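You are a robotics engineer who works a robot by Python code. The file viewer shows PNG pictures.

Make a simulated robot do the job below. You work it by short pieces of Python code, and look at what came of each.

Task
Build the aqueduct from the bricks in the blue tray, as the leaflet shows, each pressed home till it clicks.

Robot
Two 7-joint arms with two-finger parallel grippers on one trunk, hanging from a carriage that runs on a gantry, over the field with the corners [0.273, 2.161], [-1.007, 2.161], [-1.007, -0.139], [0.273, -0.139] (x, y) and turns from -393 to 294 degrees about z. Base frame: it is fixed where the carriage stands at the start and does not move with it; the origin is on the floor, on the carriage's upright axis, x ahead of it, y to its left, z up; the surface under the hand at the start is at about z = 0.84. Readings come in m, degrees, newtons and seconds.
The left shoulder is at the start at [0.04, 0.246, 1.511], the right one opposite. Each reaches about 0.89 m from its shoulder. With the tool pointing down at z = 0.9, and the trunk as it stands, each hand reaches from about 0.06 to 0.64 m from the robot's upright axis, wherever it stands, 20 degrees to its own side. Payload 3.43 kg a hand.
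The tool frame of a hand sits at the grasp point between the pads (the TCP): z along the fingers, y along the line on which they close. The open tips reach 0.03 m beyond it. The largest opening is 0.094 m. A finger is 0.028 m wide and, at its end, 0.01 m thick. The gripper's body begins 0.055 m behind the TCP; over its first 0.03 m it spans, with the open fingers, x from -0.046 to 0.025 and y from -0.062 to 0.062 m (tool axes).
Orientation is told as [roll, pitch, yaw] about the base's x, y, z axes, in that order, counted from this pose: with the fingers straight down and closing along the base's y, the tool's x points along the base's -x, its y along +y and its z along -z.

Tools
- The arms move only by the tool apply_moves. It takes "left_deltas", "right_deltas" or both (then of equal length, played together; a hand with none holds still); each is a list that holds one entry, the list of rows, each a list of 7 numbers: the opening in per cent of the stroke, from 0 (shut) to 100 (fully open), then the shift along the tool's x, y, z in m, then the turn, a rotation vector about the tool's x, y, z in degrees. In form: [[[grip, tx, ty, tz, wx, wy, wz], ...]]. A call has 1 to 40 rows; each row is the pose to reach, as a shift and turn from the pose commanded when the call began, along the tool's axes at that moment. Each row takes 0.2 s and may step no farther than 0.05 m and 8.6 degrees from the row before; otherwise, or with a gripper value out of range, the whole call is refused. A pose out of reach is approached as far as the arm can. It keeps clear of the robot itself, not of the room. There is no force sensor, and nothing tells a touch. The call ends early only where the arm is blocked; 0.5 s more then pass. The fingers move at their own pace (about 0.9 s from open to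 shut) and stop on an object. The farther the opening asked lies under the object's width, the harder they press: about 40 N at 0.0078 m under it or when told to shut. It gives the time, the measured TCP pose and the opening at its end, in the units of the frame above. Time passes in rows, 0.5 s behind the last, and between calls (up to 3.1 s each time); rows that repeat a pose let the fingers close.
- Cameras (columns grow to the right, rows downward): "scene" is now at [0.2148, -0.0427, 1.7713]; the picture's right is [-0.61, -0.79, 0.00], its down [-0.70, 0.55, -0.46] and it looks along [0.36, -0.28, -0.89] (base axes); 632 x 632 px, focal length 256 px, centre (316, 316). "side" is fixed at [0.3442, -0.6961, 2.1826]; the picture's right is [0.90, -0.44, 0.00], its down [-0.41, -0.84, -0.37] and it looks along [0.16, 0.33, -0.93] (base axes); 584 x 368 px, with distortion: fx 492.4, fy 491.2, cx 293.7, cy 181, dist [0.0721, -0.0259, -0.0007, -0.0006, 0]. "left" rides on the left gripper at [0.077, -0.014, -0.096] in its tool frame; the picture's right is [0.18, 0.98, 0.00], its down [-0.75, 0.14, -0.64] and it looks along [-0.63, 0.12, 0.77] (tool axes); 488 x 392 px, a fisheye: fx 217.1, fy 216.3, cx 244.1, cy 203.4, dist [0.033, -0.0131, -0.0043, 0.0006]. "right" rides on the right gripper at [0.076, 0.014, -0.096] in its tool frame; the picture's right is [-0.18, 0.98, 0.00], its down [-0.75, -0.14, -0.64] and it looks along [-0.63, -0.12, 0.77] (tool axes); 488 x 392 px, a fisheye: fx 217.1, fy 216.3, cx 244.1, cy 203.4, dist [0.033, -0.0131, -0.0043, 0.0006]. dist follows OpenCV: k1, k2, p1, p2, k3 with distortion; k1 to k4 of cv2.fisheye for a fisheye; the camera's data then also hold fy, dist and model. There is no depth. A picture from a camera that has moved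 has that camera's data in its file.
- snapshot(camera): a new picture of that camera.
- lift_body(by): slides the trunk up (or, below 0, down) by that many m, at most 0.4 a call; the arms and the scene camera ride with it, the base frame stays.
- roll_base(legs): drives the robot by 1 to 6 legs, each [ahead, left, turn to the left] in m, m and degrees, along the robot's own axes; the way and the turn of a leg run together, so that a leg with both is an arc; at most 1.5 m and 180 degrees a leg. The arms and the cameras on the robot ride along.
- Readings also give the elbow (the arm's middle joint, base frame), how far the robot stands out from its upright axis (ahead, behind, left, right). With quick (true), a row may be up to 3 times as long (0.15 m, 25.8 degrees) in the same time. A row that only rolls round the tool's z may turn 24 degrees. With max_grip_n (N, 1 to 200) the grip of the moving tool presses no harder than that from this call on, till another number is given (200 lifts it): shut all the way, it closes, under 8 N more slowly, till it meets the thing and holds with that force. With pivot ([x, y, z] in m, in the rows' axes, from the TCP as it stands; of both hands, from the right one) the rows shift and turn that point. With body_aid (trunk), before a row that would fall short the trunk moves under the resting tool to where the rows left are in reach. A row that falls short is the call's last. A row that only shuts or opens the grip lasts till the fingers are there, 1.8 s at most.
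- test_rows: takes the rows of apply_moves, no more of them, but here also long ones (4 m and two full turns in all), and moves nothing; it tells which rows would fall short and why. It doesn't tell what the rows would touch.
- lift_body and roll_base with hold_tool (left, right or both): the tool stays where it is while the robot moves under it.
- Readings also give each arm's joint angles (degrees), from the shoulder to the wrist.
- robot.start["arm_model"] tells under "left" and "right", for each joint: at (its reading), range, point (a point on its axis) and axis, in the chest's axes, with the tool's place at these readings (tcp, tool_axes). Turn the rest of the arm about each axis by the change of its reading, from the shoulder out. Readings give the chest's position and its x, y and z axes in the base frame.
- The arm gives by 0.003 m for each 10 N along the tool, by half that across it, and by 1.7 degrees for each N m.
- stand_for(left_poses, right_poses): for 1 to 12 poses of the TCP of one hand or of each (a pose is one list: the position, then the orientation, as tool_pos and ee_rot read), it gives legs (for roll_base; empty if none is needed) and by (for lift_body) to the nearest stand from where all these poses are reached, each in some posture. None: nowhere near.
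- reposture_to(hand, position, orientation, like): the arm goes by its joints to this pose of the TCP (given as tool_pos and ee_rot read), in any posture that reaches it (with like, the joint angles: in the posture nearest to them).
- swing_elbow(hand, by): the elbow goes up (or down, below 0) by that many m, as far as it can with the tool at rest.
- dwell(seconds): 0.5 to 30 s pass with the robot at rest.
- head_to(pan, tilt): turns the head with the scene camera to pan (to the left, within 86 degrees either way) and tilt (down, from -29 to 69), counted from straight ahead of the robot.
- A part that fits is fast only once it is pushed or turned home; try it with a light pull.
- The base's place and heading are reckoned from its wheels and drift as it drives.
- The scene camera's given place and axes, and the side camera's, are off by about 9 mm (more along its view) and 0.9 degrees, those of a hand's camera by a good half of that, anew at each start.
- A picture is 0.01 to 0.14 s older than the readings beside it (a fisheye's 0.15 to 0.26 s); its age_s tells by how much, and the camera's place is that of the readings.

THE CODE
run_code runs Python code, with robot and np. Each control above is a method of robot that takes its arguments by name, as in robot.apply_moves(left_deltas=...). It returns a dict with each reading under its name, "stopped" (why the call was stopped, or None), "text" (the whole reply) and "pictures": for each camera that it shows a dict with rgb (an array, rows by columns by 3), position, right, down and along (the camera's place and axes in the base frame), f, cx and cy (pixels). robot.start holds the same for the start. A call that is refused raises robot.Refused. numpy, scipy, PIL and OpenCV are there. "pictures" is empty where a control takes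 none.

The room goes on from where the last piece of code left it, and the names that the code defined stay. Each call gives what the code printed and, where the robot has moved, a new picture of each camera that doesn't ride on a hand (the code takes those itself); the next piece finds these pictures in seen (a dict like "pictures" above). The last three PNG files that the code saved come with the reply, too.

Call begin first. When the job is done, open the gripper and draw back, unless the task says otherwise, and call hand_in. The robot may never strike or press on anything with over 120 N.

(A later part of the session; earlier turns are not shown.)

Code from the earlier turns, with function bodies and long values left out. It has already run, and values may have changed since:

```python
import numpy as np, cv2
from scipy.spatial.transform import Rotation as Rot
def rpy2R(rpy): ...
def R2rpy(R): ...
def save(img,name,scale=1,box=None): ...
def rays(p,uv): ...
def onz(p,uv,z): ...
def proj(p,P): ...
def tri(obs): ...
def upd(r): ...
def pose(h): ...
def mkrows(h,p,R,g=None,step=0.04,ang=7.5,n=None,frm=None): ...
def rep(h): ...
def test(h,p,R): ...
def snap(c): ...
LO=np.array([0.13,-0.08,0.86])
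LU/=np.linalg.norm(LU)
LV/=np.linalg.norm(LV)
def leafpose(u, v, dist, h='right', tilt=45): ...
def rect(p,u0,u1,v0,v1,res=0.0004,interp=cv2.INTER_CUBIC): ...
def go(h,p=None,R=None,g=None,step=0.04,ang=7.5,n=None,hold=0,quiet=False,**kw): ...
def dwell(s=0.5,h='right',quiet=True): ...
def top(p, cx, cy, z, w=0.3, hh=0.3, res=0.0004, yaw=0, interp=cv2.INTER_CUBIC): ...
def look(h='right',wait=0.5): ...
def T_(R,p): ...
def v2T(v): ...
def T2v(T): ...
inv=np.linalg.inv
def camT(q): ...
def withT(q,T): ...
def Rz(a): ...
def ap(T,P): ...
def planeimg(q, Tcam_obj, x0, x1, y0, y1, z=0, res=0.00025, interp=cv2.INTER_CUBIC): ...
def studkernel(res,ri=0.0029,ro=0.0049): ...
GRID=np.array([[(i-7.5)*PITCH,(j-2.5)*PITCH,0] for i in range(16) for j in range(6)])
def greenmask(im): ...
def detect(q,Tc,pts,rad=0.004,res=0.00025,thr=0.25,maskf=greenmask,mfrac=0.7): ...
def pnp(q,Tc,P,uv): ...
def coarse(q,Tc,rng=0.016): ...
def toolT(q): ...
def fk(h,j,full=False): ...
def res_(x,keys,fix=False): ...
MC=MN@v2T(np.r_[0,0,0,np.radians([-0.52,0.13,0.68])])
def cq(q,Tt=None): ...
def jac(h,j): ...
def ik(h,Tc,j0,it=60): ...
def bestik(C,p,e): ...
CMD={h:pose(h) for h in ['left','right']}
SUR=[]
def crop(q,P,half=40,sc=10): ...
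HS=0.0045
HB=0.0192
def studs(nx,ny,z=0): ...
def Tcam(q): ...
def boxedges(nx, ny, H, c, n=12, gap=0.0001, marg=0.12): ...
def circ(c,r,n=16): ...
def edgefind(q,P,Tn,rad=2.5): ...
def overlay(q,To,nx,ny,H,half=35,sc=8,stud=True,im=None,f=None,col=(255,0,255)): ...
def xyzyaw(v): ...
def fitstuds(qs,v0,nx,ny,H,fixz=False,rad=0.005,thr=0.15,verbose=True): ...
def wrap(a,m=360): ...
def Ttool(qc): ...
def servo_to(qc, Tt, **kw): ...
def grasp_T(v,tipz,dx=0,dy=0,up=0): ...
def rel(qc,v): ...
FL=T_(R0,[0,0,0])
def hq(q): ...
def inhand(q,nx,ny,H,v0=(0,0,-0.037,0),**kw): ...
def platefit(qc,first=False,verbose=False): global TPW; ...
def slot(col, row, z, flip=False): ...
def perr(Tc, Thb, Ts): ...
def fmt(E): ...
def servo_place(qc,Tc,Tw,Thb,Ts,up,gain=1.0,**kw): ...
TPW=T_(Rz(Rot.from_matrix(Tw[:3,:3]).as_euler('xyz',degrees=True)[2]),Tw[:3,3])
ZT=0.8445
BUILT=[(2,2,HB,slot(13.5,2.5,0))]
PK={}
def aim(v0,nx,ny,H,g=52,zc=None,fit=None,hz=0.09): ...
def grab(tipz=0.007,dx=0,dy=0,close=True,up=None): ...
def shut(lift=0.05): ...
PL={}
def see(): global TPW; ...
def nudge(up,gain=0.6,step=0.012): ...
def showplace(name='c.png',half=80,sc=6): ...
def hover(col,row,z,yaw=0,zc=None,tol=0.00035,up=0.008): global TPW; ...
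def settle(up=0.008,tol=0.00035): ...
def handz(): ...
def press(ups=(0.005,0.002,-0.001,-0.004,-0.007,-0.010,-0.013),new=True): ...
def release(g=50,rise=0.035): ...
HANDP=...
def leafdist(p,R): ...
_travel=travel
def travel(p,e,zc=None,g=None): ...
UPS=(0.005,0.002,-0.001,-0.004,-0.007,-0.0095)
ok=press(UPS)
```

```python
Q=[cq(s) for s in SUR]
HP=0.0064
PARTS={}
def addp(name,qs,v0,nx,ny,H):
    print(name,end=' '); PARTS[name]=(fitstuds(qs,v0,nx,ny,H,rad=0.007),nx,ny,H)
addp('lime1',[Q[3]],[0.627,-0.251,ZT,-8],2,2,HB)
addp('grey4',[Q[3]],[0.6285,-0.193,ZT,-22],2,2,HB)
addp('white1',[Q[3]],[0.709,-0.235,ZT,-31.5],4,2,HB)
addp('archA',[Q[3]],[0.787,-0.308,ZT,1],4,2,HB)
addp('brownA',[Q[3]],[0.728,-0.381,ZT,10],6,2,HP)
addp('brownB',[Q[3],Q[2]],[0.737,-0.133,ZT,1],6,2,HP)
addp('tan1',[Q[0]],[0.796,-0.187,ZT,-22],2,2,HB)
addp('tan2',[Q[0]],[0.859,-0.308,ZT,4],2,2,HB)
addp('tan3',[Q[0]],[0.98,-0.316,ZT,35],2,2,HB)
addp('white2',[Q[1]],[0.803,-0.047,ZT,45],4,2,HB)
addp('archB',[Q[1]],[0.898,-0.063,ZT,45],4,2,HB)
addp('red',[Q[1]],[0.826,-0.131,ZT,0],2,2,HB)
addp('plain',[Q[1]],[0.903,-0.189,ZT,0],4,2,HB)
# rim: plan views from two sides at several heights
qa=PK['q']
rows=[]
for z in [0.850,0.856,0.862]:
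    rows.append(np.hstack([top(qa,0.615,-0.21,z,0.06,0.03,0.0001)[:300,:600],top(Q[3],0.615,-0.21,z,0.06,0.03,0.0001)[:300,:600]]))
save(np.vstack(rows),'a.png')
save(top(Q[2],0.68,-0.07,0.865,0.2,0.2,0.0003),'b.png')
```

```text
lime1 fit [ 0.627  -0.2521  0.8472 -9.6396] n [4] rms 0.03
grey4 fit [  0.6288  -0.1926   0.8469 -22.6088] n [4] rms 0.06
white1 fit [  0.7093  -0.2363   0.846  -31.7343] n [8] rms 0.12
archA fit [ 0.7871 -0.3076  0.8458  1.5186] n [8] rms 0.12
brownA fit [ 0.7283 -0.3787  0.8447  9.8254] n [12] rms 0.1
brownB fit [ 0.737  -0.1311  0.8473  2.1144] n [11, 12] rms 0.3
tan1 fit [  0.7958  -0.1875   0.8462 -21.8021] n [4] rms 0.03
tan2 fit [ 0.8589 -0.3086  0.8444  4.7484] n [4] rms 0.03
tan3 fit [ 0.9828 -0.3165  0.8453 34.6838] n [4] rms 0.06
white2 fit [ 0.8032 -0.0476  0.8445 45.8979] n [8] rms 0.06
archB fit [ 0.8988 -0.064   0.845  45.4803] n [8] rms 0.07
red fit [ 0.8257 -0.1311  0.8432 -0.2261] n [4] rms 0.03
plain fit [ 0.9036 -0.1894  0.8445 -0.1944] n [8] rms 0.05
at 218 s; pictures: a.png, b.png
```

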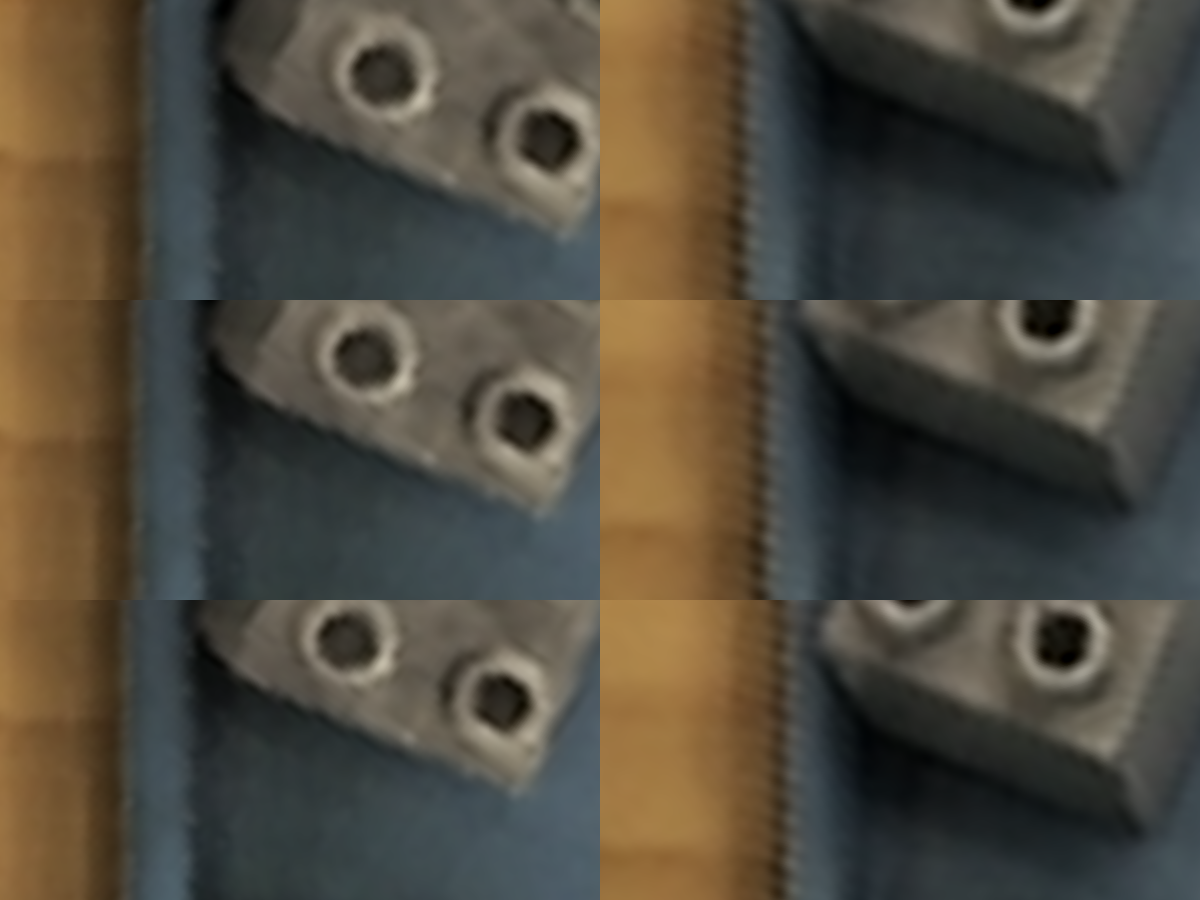

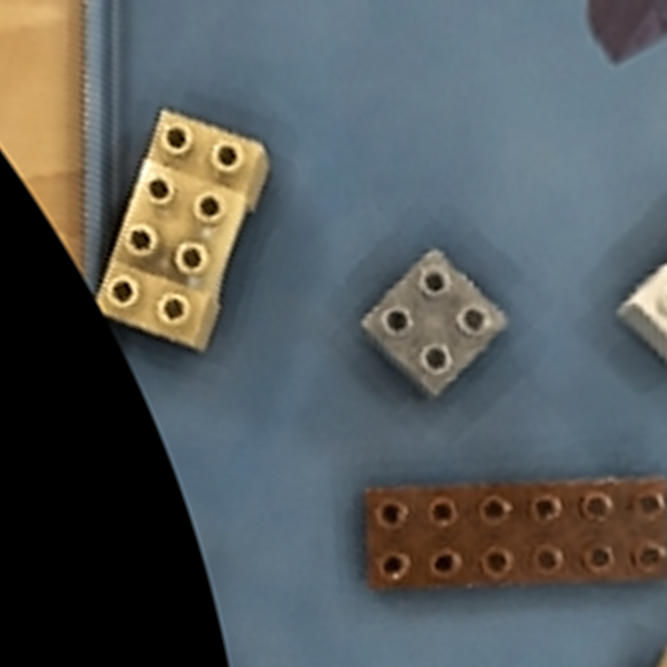

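```python
addp('archC',[Q[2]],[0.6325,-0.037,ZT,70.5],4,2,HB)
PARTS['blueA']=(np.array([0.678,-0.307,ZT,0]),6,2,HP); PARTS['blueB']=(np.array([0.921,-0.288,ZT,79]),6,2,HP)
PARTS['tan4']=(np.array([0.992,-0.368,ZT,10]),2,2,HB)
def poly(v,a,b,c=(0,0)): return ap(xyzyaw(v),[[c[0]+sx*a,c[1]+sy*b,0] for sx,sy in[(-1,-1),(1,-1),(1,1),(-1,1)]])[:,:2]
def pdist(A,B):
    def dens(P): return np.vstack([np.linspace(P[i],P[(i+1)%4],30) for i in range(4)])
    f=lambda P,Qq:min(-cv2.pointPolygonTest((P*1e4).astype(np.float32),tuple(map(float,x*1e4)),True)/1e4 for x in dens(Qq))
    return min(f(A,B),f(B,A))
def clear(name,v,g,dx=0,dy=0):
    w=g/100*0.0944; out={}
    for s in(-1,1):
        F=poly(v,0.014,0.005,(dx,dy+s*(w/2+0.005)))
        out[f'rim{s}']=min(F[:,0].min()-0.606,F[:,1].min()+0.401,1.014-F[:,0].max())
        for k,(u,nx,ny,H) in PARTS.items():
            if k!=name: out[k]=min(out.get(k,1),pdist(F,poly(u,nx*0.008,ny*0.008)))
    return {k:round(x*1000,1) for k,x in out.items() if x<0.012}
for g in (40,44):
  for dx in (0,0.004,0.007): print(g,dx,clear('grey4',PK['v'],g,dx))
```

```text
archC fit [ 0.6334 -0.038   0.8456 70.7095] n [8] rms 0.03
40 0 {'rim-1': np.float64(-1.5), 'lime1': 11.3}
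40 0.004 {'rim-1': np.float64(2.2), 'lime1': 10.5}
40 0.007 {'rim-1': np.float64(4.9), 'lime1': 9.8}
44 0 {'rim-1': np.float64(-2.2), 'lime1': 9.5}
44 0.004 {'rim-1': np.float64(1.4), 'lime1': 8.6}
44 0.007 {'rim-1': np.float64(4.2), 'lime1': 7.9}
at 218 s; pictures: none, as the robot has not moved
```

```python
print(test('right',[0.634,-0.195,0.882],[0,0,-22.5]))
grab(tipz=0.008,dx=0.006); del PARTS['grey4']
hover(1.5,2.5,0,yaw=180)
```

```text
every row is in reach
fit [  0.6283  -0.1923   0.845  -23.0384] n [4] rms 0.03
hover (array([ 5.7,  1.2, 58.4]), array([0.46, 0.16, 0.3 ]))
fit [  0.6275  -0.1922   0.845  -22.8648] n [4] rms 0.14
down (array([ 5.5, -1. , 36.4]), array([-0.05, -0.2 ,  0.16]))
fit [  0.6276  -0.1929   0.8453 -22.7726] n [4] rms 0.14
down2 (array([ 6.2, -0.3, 38.5]), array([-0.09, -0.21, -0.48]))
width 0.0305
fit [-0.0074  0.0001 -0.0376  0.429 ] n [4] rms 0.41
fit [-0.0069 -0.     -0.0385  0.6446] n [4] rms 0.43
pre xyz_mm=[ -6.35   0.33 -38.47] rpy=[0.09 0.21 0.48] w 0.0305
leaflet clearance 0.085 0.218
right t=234.0 pos=[0.311, -0.3721, 0.9131] rot=[0.2, 0.2, -166.3] w=0.0305 err_mm=[ 0.9 -1.8 -2.3] j=[-30.7, 37.6, -93.6, 94.1, 51.2, -45.8, -82.2]
coarse (np.float64(52.379751205444336), np.float64(1.3877787807814457e-17), np.float64(-0.000999999999999987))
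plate n 39 rej 0 rms 0.11 [ 0.4102 -0.3462  0.8512] [ 0.22  0.07 13.79]
xyz_mm=[ 1.41  1.13 28.59] rpy=[ 0.41  0.22 -0.11]
xyz_mm=[ 0.11 -0.62 12.43] rpy=[-0.1  -0.36 -0.07]
xyz_mm=[0.05 0.15 8.28] rpy=[-0.11  0.02 -0.06] 34
at 237 s; pictures: scene, side, b.png, c.png
```

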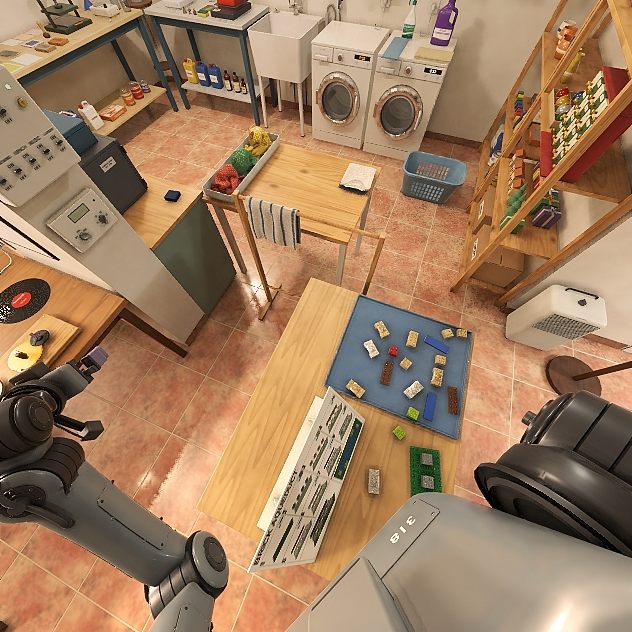

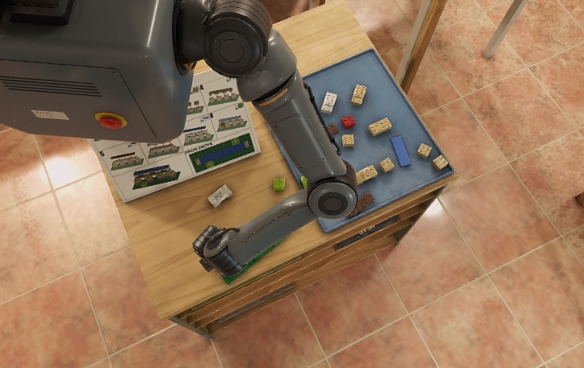

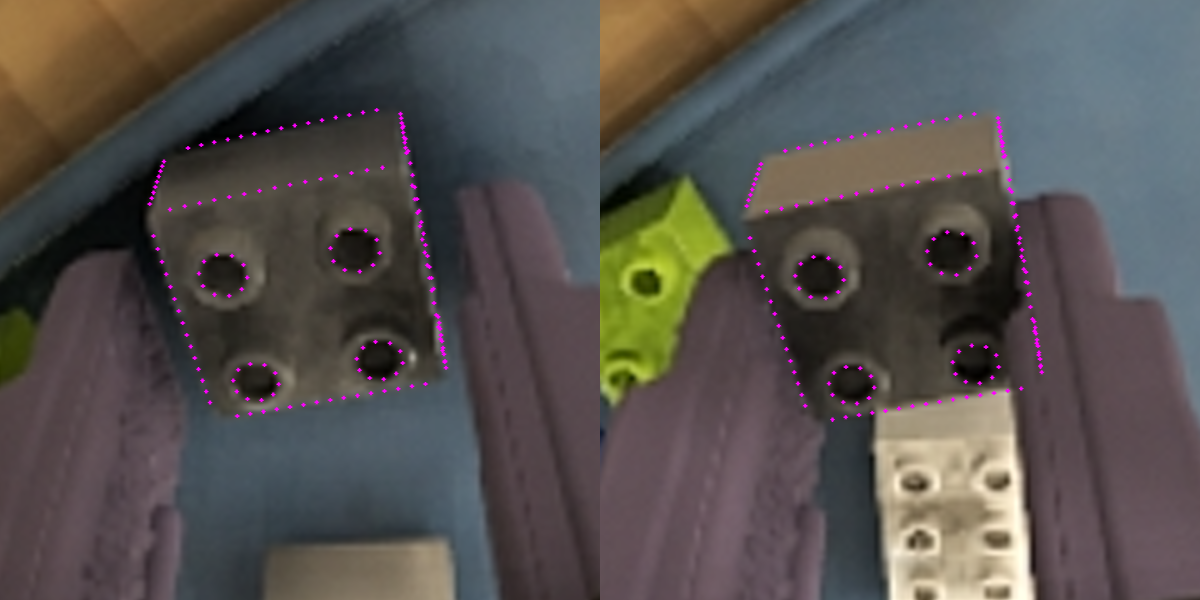

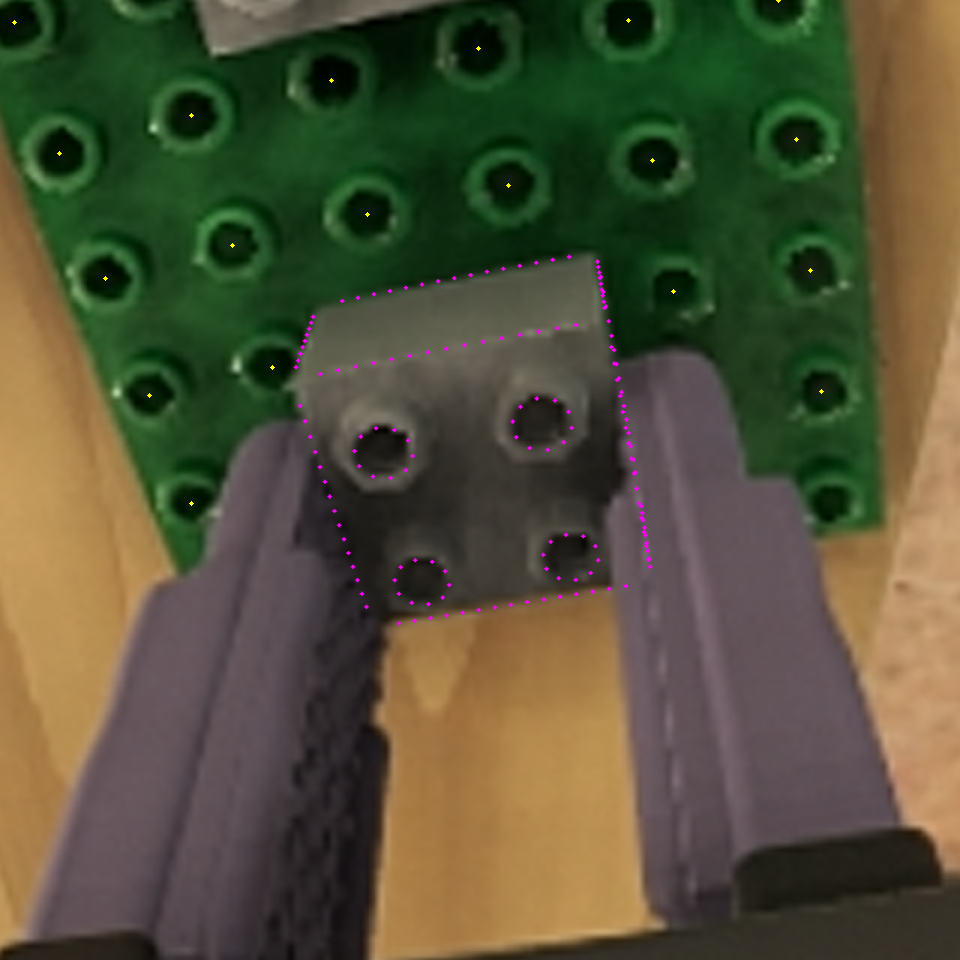

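```python
ok=press(UPS)
if ok and abs(PL['E'][2,3])<0.0012:
    release()
    v=PARTS['tan1'][0].copy(); v[2]=ZT; v[3]+=90; print(clear('tan1',v,50))
    aim(v,2,2,HB,g=50)
```

```text
cmd   5.0 F~  -2N xyz_mm=[0.04 0.25 4.51] rpy=[-0.16  0.07 -0.07] hand [ -7.5   -0.06 -37.5    0.78]
cmd   2.0 F~   5N xyz_mm=[0.05 0.01 3.36] rpy=[-0.16  0.14 -0.21] hand [ -7.34  -0.12 -37.88   0.75]
cmd  -1.0 F~  10N xyz_mm=[0.08 0.07 2.04] rpy=[-0.18  0.04 -0.18] hand [ -7.26  -0.21 -38.15   0.63]
cmd  -4.0 F~  14N xyz_mm=[0.05 0.03 0.27] rpy=[-0.12  0.1  -0.19] hand [ -7.21  -0.21 -38.17   0.73]
cmd  -7.0 F~  24N xyz_mm=[0.05 0.03 0.25] rpy=[-0.1   0.13 -0.19] hand [ -7.05  -0.27 -38.42   0.57]
cmd  -9.5 F~  32N xyz_mm=[0.07 0.02 0.24] rpy=[-0.11  0.14 -0.19] hand [ -7.14  -0.27 -38.3    0.51]
plate n 40 rej 0 rms 0.13 [ 0.41   -0.3465  0.851 ] [ 0.36 -0.05 14.01]
fit [ 0.0001 -0.0003 -0.0001  0.0657] n [4] rms 0.1
fit [ 0.     -0.0003  0.      0.0653] n [4] rms 0.1
{}
leaflet clearance 0.127 0.211
right t=253.4 pos=[0.7967, -0.1874, 0.9348] rot=[0.1, -0.1, 68.4] w=0.0475 err_mm=[0.9 0.1 0.3] j=[-8.4, 70.4, -42.9, 90.6, -38.2, -19.8, 78.6]
fit [ 0.7966 -0.1877  0.8445 68.1392] n [4] rms 0.13
fit [ 0.7961 -0.1885  0.8467 68.1811] n [4] rms 0.06
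at 254 s; pictures: scene, side, d.png, a.png
```

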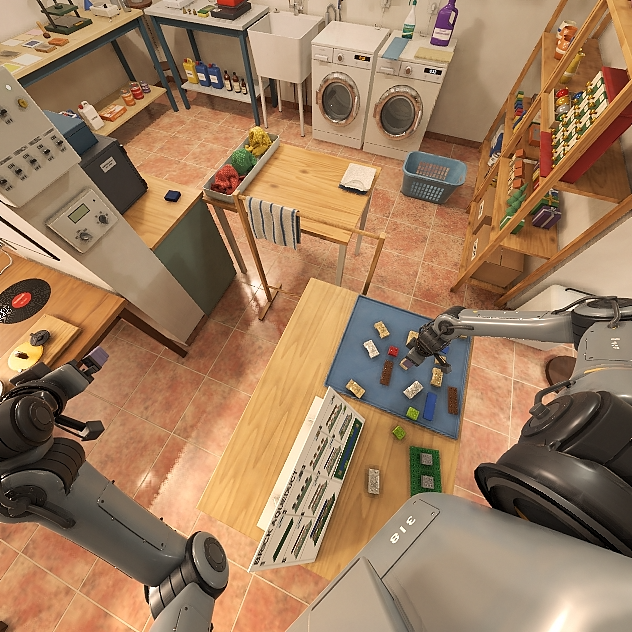

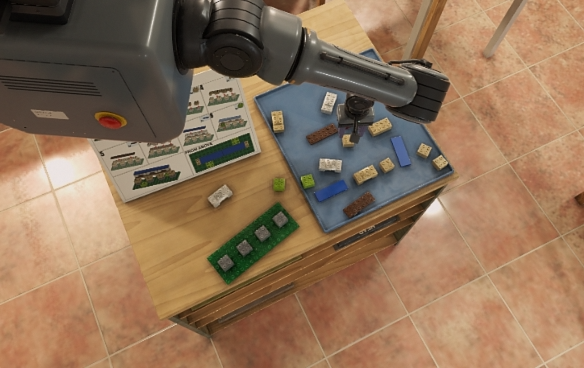

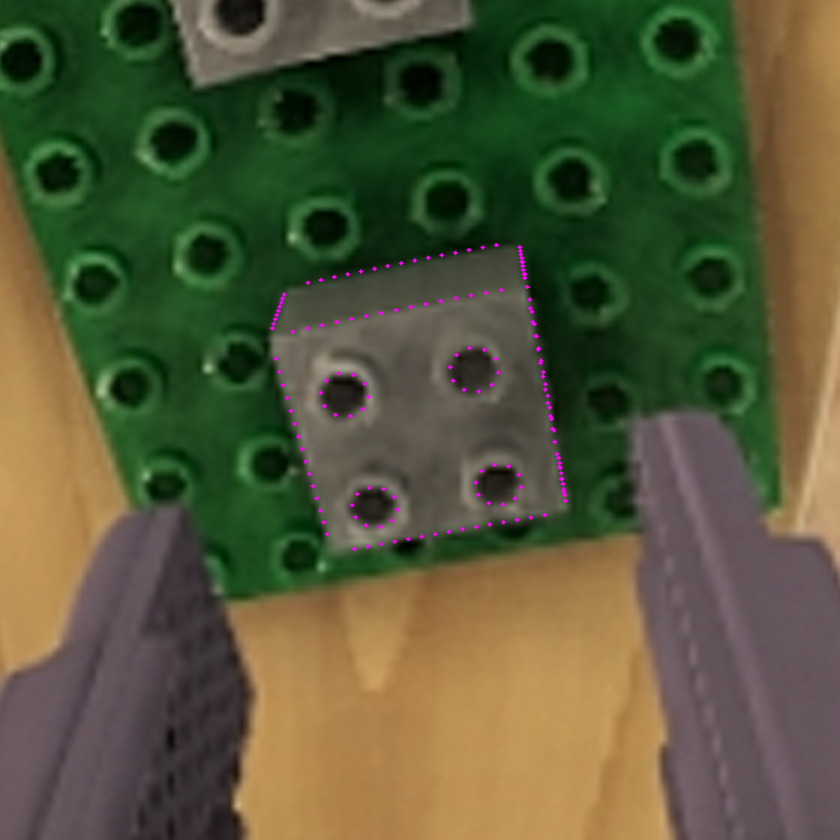

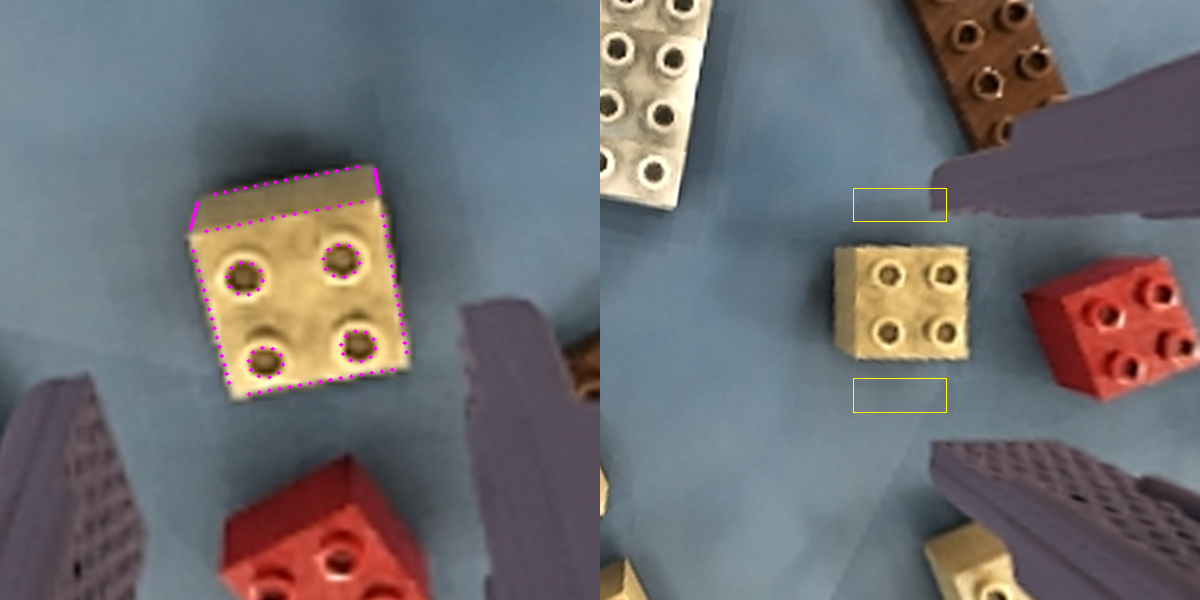

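```python
grab(tipz=0.006); del PARTS['tan1']
hover(13.5,2.5,HB,yaw=0)
```

```text
fit [ 0.7962 -0.1875  0.8443 67.9706] n [4] rms 0.05
hover (array([ 1.1,  1.3, 56.8]), array([-0.09,  0.17,  0.  ]))
fit [ 0.7949 -0.188   0.845  68.2185] n [4] rms 0.05
down (array([ 0.2, -1.2, 36.8]), array([-0.08,  0.17, -0.23]))
fit [ 0.7955 -0.1873  0.8452 68.0501] n [4] rms 0.05
down2 (array([ 0.2,  0.4, 36. ]), array([ 0.25, -0.24, -0.02]))
width 0.0301
fit [ 0.0003 -0.0002 -0.0367 -0.1079] n [4] rms 0.09
fit [-0.0002 -0.0001 -0.036  -0.1285] n [4] rms 0.12
pre xyz_mm=[ -0.36  -0.61 -36.02] rpy=[-0.25  0.24  0.02] w 0.0301
leaflet clearance 0.138 0.164
right t=264.6 pos=[0.505, -0.3232, 0.9292] rot=[0.2, -0.1, 14.0] w=0.03 err_mm=[ 1.3 -0.1 -2.9] j=[-40.3, 62.2, -58.0, 111.7, 14.9, -41.8, 111.1]
coarse (np.float64(50.20866775512695), np.float64(-0.015), np.float64(-0.000999999999999987))
plate n 39 rej 0 rms 0.12 [ 0.3959 -0.3505  0.8514] [-0.21 -0.12 14.01]
Traceback (most recent call last):
  File "code40", line 3, in <module>
    hover(13.5,2.5,HB,yaw=0)
    ~~~~~^^^^^^^^^^^^^^^^^^^
  File "code31", line 27, in hover
    q=look(); qc=cq(q); Tc,Tw=platefit(qc,True,True); assert np.linalg.norm(Tw[:2,3]-TPW[:2,3])<0.006
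                                                             ^^^^^^^^^^^^^^^^^^^^^^^^^^^^^^^^^^^^^^^^
AssertionError
at 265 s; pictures: scene, side, b.png
```

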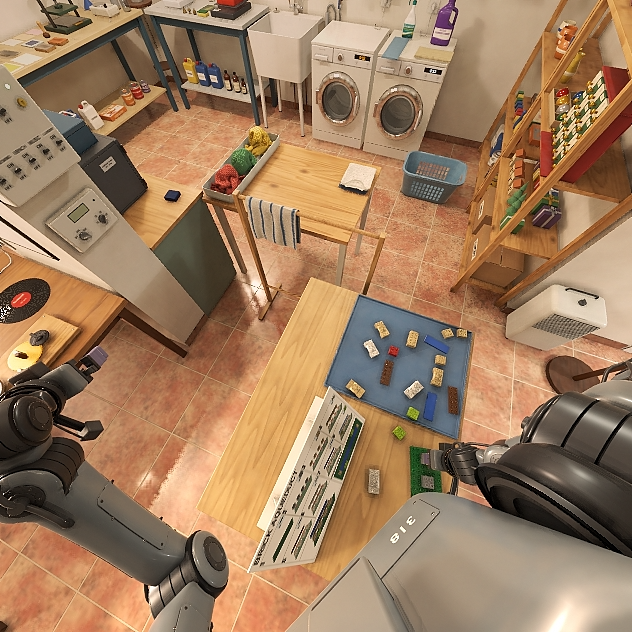

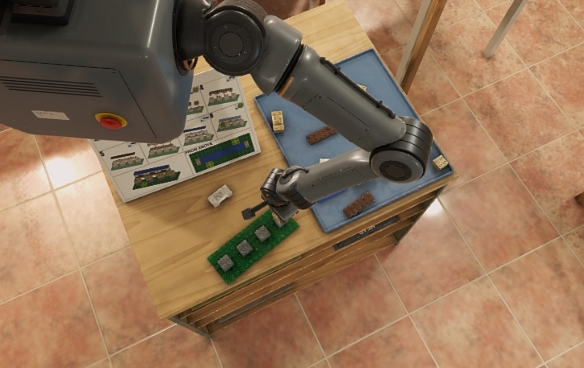

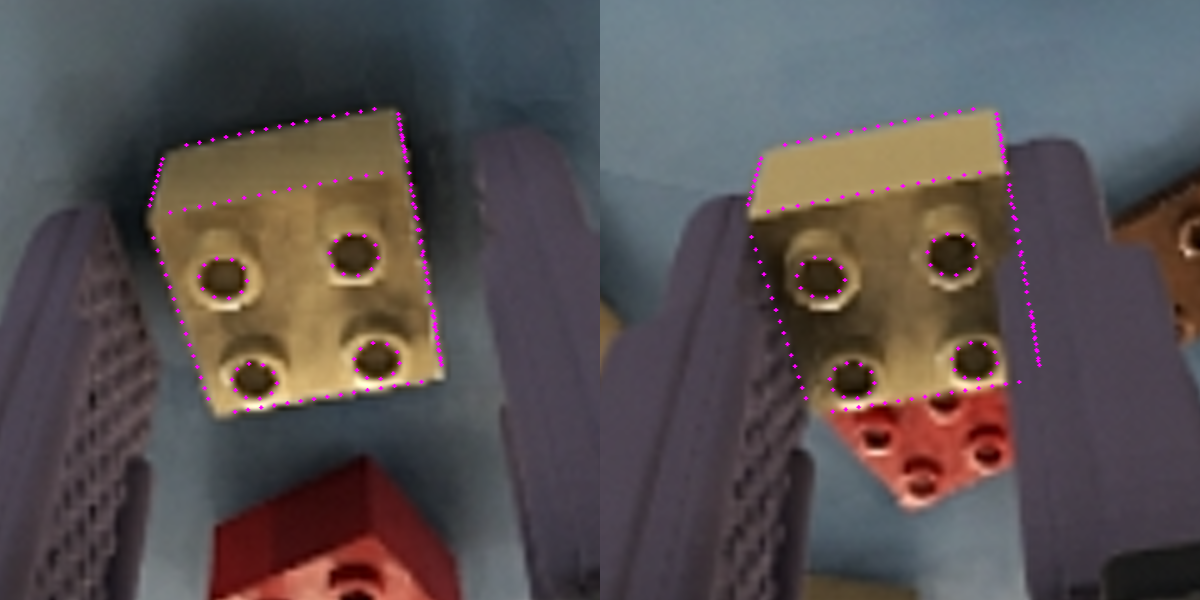

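```python
def hits(o,P,T,lo,hi):
    Ti=inv(T); o=ap(Ti,o); d=ap(Ti,P)-o; d=np.where(np.abs(d)<1e-9,1e-9,d)
    t1=(np.array(lo)-o)/d; t2=(np.array(hi)-o)/d
    a=np.minimum(t1,t2).max(1); b=np.maximum(t1,t2).min(1)
    return (a<b)&(a<0.995)&(b>0)
HELD=[True]
def visible(q,Tc,P,r=0.0045,skip=None):
    o=Tc[:3,3]; ok=np.ones(len(P),bool); Th=Tc@inv(FL@MC); w=q['w']/2
    boxes=[(T,[-nx*0.008,-ny*0.008,0],[nx*0.008,ny*0.008,H+0.003]) for nx,ny,H,T in BUILT]
    for s in(-1,1):
        y=sorted([s*(w-0.0005),s*(w+0.011)]); boxes.append((Th,[-0.015,y[0],-0.030],[0.015,y[1],0.06]))
        y=sorted([s*(w-0.001),s*(w+0.018)]); boxes.append((Th,[-0.017,y[0],-0.012],[0.017,y[1],0.06]))
    boxes.append((Th,[-0.027,-0.07,0.053],[0.05,0.07,0.2]))
    if q['w']<0.034 and q['w']>0.02: boxes.append((Th@PK['Thb'],[-PK['nx']*0.008,-0.016,0],[PK['nx']*0.008,0.016,PK['H']+0.003]))
    for off in [(0,0),(r,0),(-r,0),(0,r),(0,-r)]:
        Pp=P+[*off,0]
        for T,lo,hi in boxes: ok&=~hits(o,Pp,T,lo,hi)
        uv=proj(withT(q,Tc),Pp); ok&=(uv[:,1]>1)&(np.hypot(uv[:,0]-244,uv[:,1]-200)<238)
    return ok
def allstuds():
    L=[GRID]+[ap(T,studs(nx,ny,H+HS)) for nx,ny,H,T in BUILT if H not in TILEH]
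    return np.vstack(L)
TILEH=[]
def platefit(qc,first=False,verbose=False,usetop=True):
    Tc=inv(TPW)@Tcam(qc); A=allstuds() if usetop else GRID
    for it in range(3):
        vis=visible(qc,Tc,A); P=[];UV=[]
        for z in np.unique(np.round(A[vis,2],4)):
            S_=A[vis&(np.abs(A[:,2]-z)<2e-4)]
            d=detect(qc,Tc,S_,rad=0.005 if it==0 else 0.002,maskf=greenmask if abs(z)<1e-4 else None,mfrac=0.5,thr=0.2)
            P.append(S_[d[:,0].astype(int)]); UV.append(d[:,1:3])
        P=np.vstack(P);UV=np.vstack(UV); Tc,e=pnp(qc,Tc,P,UV)
    good=np.linalg.norm(e,axis=1)<0.6
    Tc,e=pnp(qc,Tc,P[good],UV[good]); Tw=Tcam(qc)@inv(Tc)
    if verbose: print('plate n',good.sum(),'of',vis.sum(),'top',(P[good][:,2]>0.001).sum(),'rej',(~good).sum(),'rms',np.round(np.sqrt((e**2).mean()),2),np.round(Tw[:3,3],4),np.round(Rot.from_matrix(Tw[:3,:3]).as_euler('xyz',degrees=True),2))
    qc['det']=P[good]; qc['uv']=UV[good]
    return Tc,Tw
def showplace(name='c.png',half=110,sc=4):
    q=PL['q']; im,f=crop(hq(q),ap(PK['Thb'],[-0.01,0,PK['H']]),half,sc)
    overlay(hq(q),PK['Thb'],PK['nx'],PK['ny'],PK['H'],im=im,f=f,stud=PK['fit'] is fitstuds)
    for p in f(proj(withT(q,PL['Tc']),PL['qc']['det'])): cv2.circle(im,(int(p[0]),int(p[1])),2,(255,255,0),-1)
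    save(im,name)
hover(13.5,2.5,HB,yaw=0,zc=0.93)
```

```text
leaflet clearance 0.164 0.164
right t=265.3 pos=[0.5049, -0.323, 0.9294] rot=[0.2, 0.0, 14.0] w=0.03 err_mm=[ 1.2  0.1 -2.7] j=[-40.3, 62.3, -58.0, 111.8, 14.9, -41.8, 111.1]
plate n 39 of 39 top 4 rej 0 rms 0.11 [ 0.4115 -0.3467  0.8515] [-0.22  0.02 13.99]
xyz_mm=[-0.01 -0.84 28.02] rpy=[ 0.42 -0.01 -0.07]
xyz_mm=[-0.47  0.4  12.26] rpy=[-0.05 -0.15 -0.08]
xyz_mm=[0.21 0.59 8.04] rpy=[-0.04 -0.18 -0.05] 36
xyz_mm=[-0.6  -0.59  7.91] rpy=[-0.05 -0.14 -0.08] 36
xyz_mm=[-0.67 -0.57  7.99] rpy=[-0.06 -0.19 -0.09] 36
xyz_mm=[ 0.43 -0.48  8.94] rpy=[-0.1  -0.11 -0.09] 36
xyz_mm=[-0.89  0.38  7.97] rpy=[-0.15  0.32  0.43] 36
xyz_mm=[0.21 0.51 7.86] rpy=[ 0.53 -0.06 -0.07] 36
xyz_mm=[-0.04  0.08  7.91] rpy=[ 0.   -0.16 -0.07] 36
at 274 s; pictures: scene, side, c.png
```

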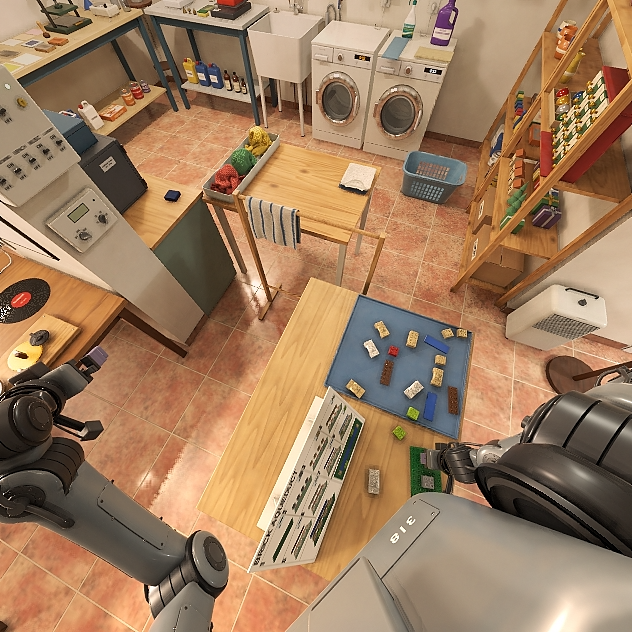

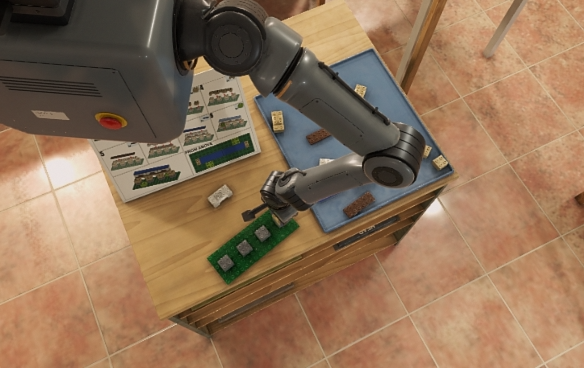

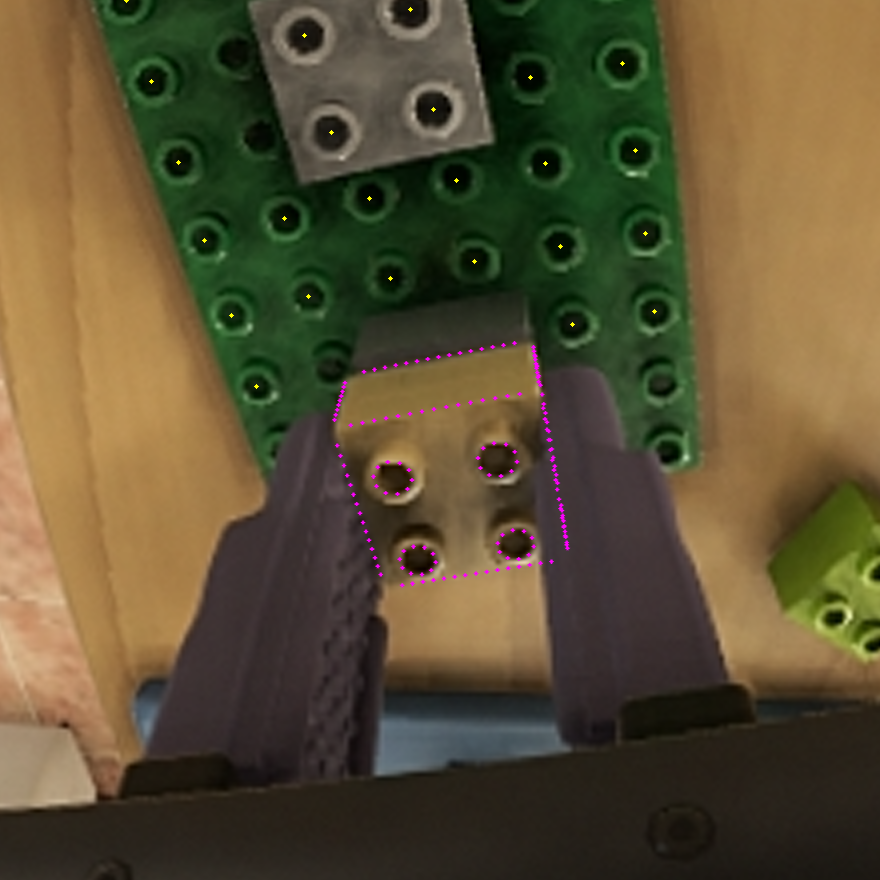

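```python
def aimp(name,dyaw=0,g=50,**kw):
    v,nx,ny,H=PARTS[name]; v=v.copy(); v[2]=ZT if name not in('lime2','white3') else 0.841; v[3]+=dyaw; PK['name']=name
    aim(v,nx,ny,H,g=g,**kw); PARTS[name]=(PK['v'].copy(),nx,ny,H); print('clear',clear(name,PK['v'],g))
ok=press(UPS)
if ok and abs(PL['E'][2,3])<0.0012:
    release()
    aimp('tan2',0,50)
```

```text
cmd   5.0 F~   1N xyz_mm=[-0.07 -0.11  5.2 ] rpy=[-0.08 -0.15 -0.09] hand [  0.74  -0.25 -37.38   0.02]
cmd   2.0 F~   6N xyz_mm=[-0.14 -0.1   3.82] rpy=[ 0.02 -0.14  0.02] hand [  0.78  -0.27 -37.48  -0.04]
cmd  -1.0 F~  11N xyz_mm=[-0.18 -0.1   2.36] rpy=[-0.09 -0.2   0.02] hand [  0.83  -0.28 -37.55   0.02]
cmd  -4.0 F~  15N xyz_mm=[-0.16 -0.06  0.55] rpy=[-0.03 -0.28  0.03] hand [  0.76  -0.26 -37.43  -0.03]
cmd  -7.0 F~  25N xyz_mm=[-0.18 -0.05  0.49] rpy=[ 0.19 -0.27  0.03] hand [  0.75  -0.24 -37.39  -0.03]
cmd  -9.5 F~  33N xyz_mm=[-0.17 -0.05  0.49] rpy=[ 0.17 -0.27  0.03] hand [  0.77  -0.28 -37.43  -0.01]
plate n 44 of 50 top 4 rej 1 rms 0.12 [ 0.4113 -0.3469  0.8515] [-0.2  -0.04 13.89]
fit [ 0.0004 -0.0001  0.     -0.2588] n [4] rms 0.06
fit [ 0.0004 -0.0001  0.     -0.2587] n [4] rms 0.06
leaflet clearance 0.17 0.297
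right t=288.7 pos=[0.8607, -0.309, 0.9348] rot=[0.1, 0.0, 4.9] w=0.0475 err_mm=[ 1.8 -0.4  0.3] j=[-23.9, 77.6, -38.3, 80.2, -26.6, -2.5, 135.2]
fit [ 0.8591 -0.309   0.8445  4.7186] n [4] rms 0.08
fit [ 0.8593 -0.309   0.844   4.7157] n [4] rms 0.07
clear {}
at 289 s; pictures: scene, side, d.png, a.png
```

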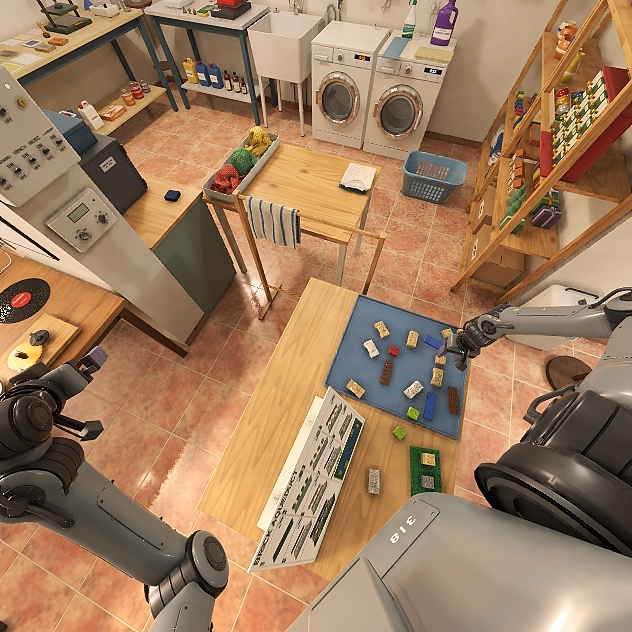

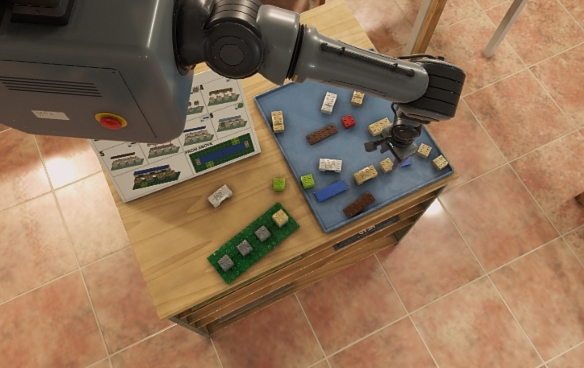

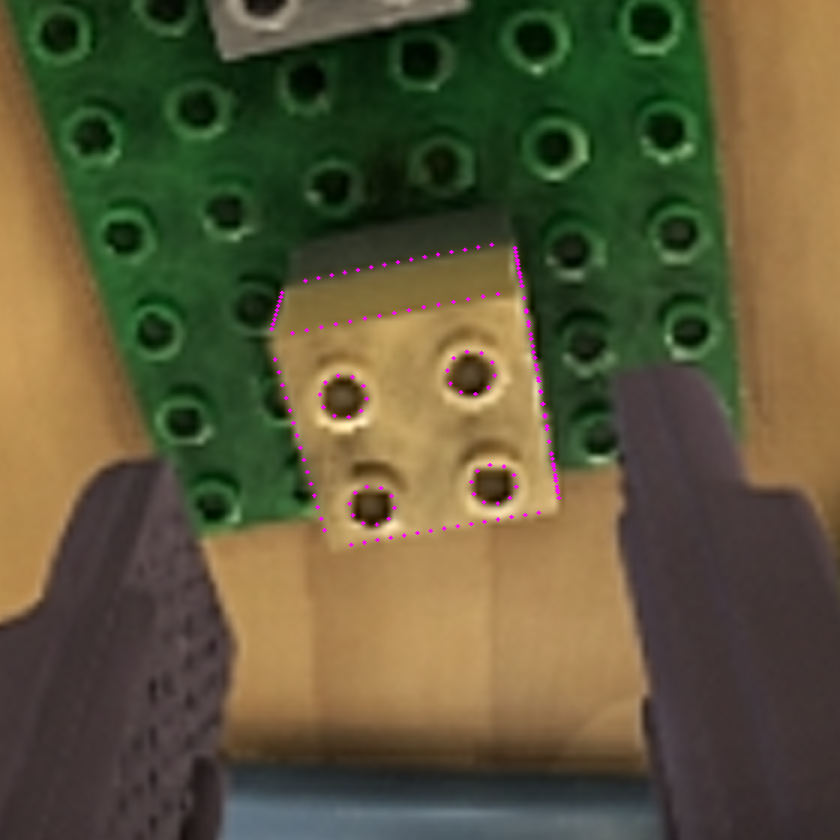

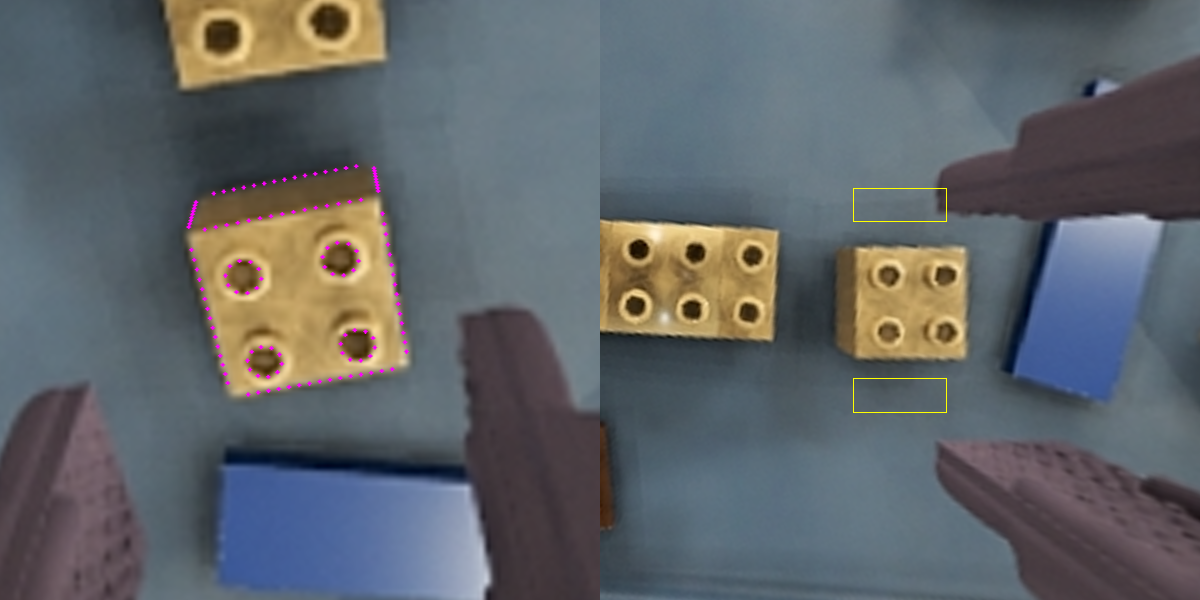

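```python
def lined(tol=0.0006): return np.abs(PL['E'][:2,3]).max()<tol
grab(tipz=0.006); del PARTS['tan2']
hover(9.5,2.5,HB,yaw=0,tol=0.0004)
assert lined()
ok=press(UPS)
if ok and abs(PL['E'][2,3])<0.0012:
    release()
    for dy in (0,90): print(dy,clear('tan3',PARTS['tan3'][0]+[0,0,0,dy],44))
```

```text
fit [ 0.8591 -0.3099  0.8455  4.5806] n [4] rms 0.06
hover (array([ 0.2,  1. , 58.2]), array([-0.08,  0.04,  0.05]))
fit [ 0.8579 -0.3096  0.8449  4.2973] n [4] rms 0.07
down (array([ 0.2,  0.2, 34.8]), array([-0.1 ,  0.06,  0.32]))
fit [ 0.8591 -0.3095  0.8446  4.1072] n [4] rms 0.04
down2 (array([ 0.4,  0.3, 35.9]), array([-0.08, -0.02,  0.5 ]))
width 0.0303
fit [ 0.0006 -0.0003 -0.0369 -0.3821] n [4] rms 0.19
fit [-0.     -0.0002 -0.0359 -0.4092] n [4] rms 0.21
pre xyz_mm=[ -0.38  -0.21 -35.9 ] rpy=[ 0.08  0.02 -0.5 ] w 0.0303
leaflet clearance 0.179 0.182
right t=299.9 pos=[0.4432, -0.3406, 0.9314] rot=[-0.2, 0.0, 14.0] w=0.0302 err_mm=[ 0.5 -1.9 -0.6] j=[-44.6, 54.0, -61.4, 110.1, 27.7, -43.2, 98.4]
plate n 43 of 44 top 5 rej 1 rms 0.1 [ 0.4107 -0.3461  0.8519] [-0.12 -0.05 13.89]
xyz_mm=[-1.14 -1.56 29.31] rpy=[-0.    0.07  0.15]
xyz_mm=[-0.11  0.89 13.51] rpy=[0.06 0.05 0.17]
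xyz_mm=[0.65 0.45 7.12] rpy=[0.09 0.04 0.17] 36
xyz_mm=[-0.23 -0.74  7.14] rpy=[0.08 0.03 0.16] 36
xyz_mm=[ 0.2  -0.6   8.67] rpy=[ 0.05 -0.29 -0.19] 36
xyz_mm=[0.07 0.51 7.92] rpy=[ 0.14 -0.25 -0.2 ] 36
xyz_mm=[0.69 0.24 7.9 ] rpy=[ 0.03  0.19 -0.19] 36
xyz_mm=[0.58 0.26 7.85] rpy=[ 0.07  0.28 -0.18] 36
xyz_mm=[ 0.57 -0.67  7.97] rpy=[ 0.09 -0.39  0.3 ] 36
Traceback (most recent call last):
  File "code43", line 5, in <module>
    assert lined()
           ~~~~~^^
AssertionError
at 309 s; pictures: scene, side, b.png, c.png
```

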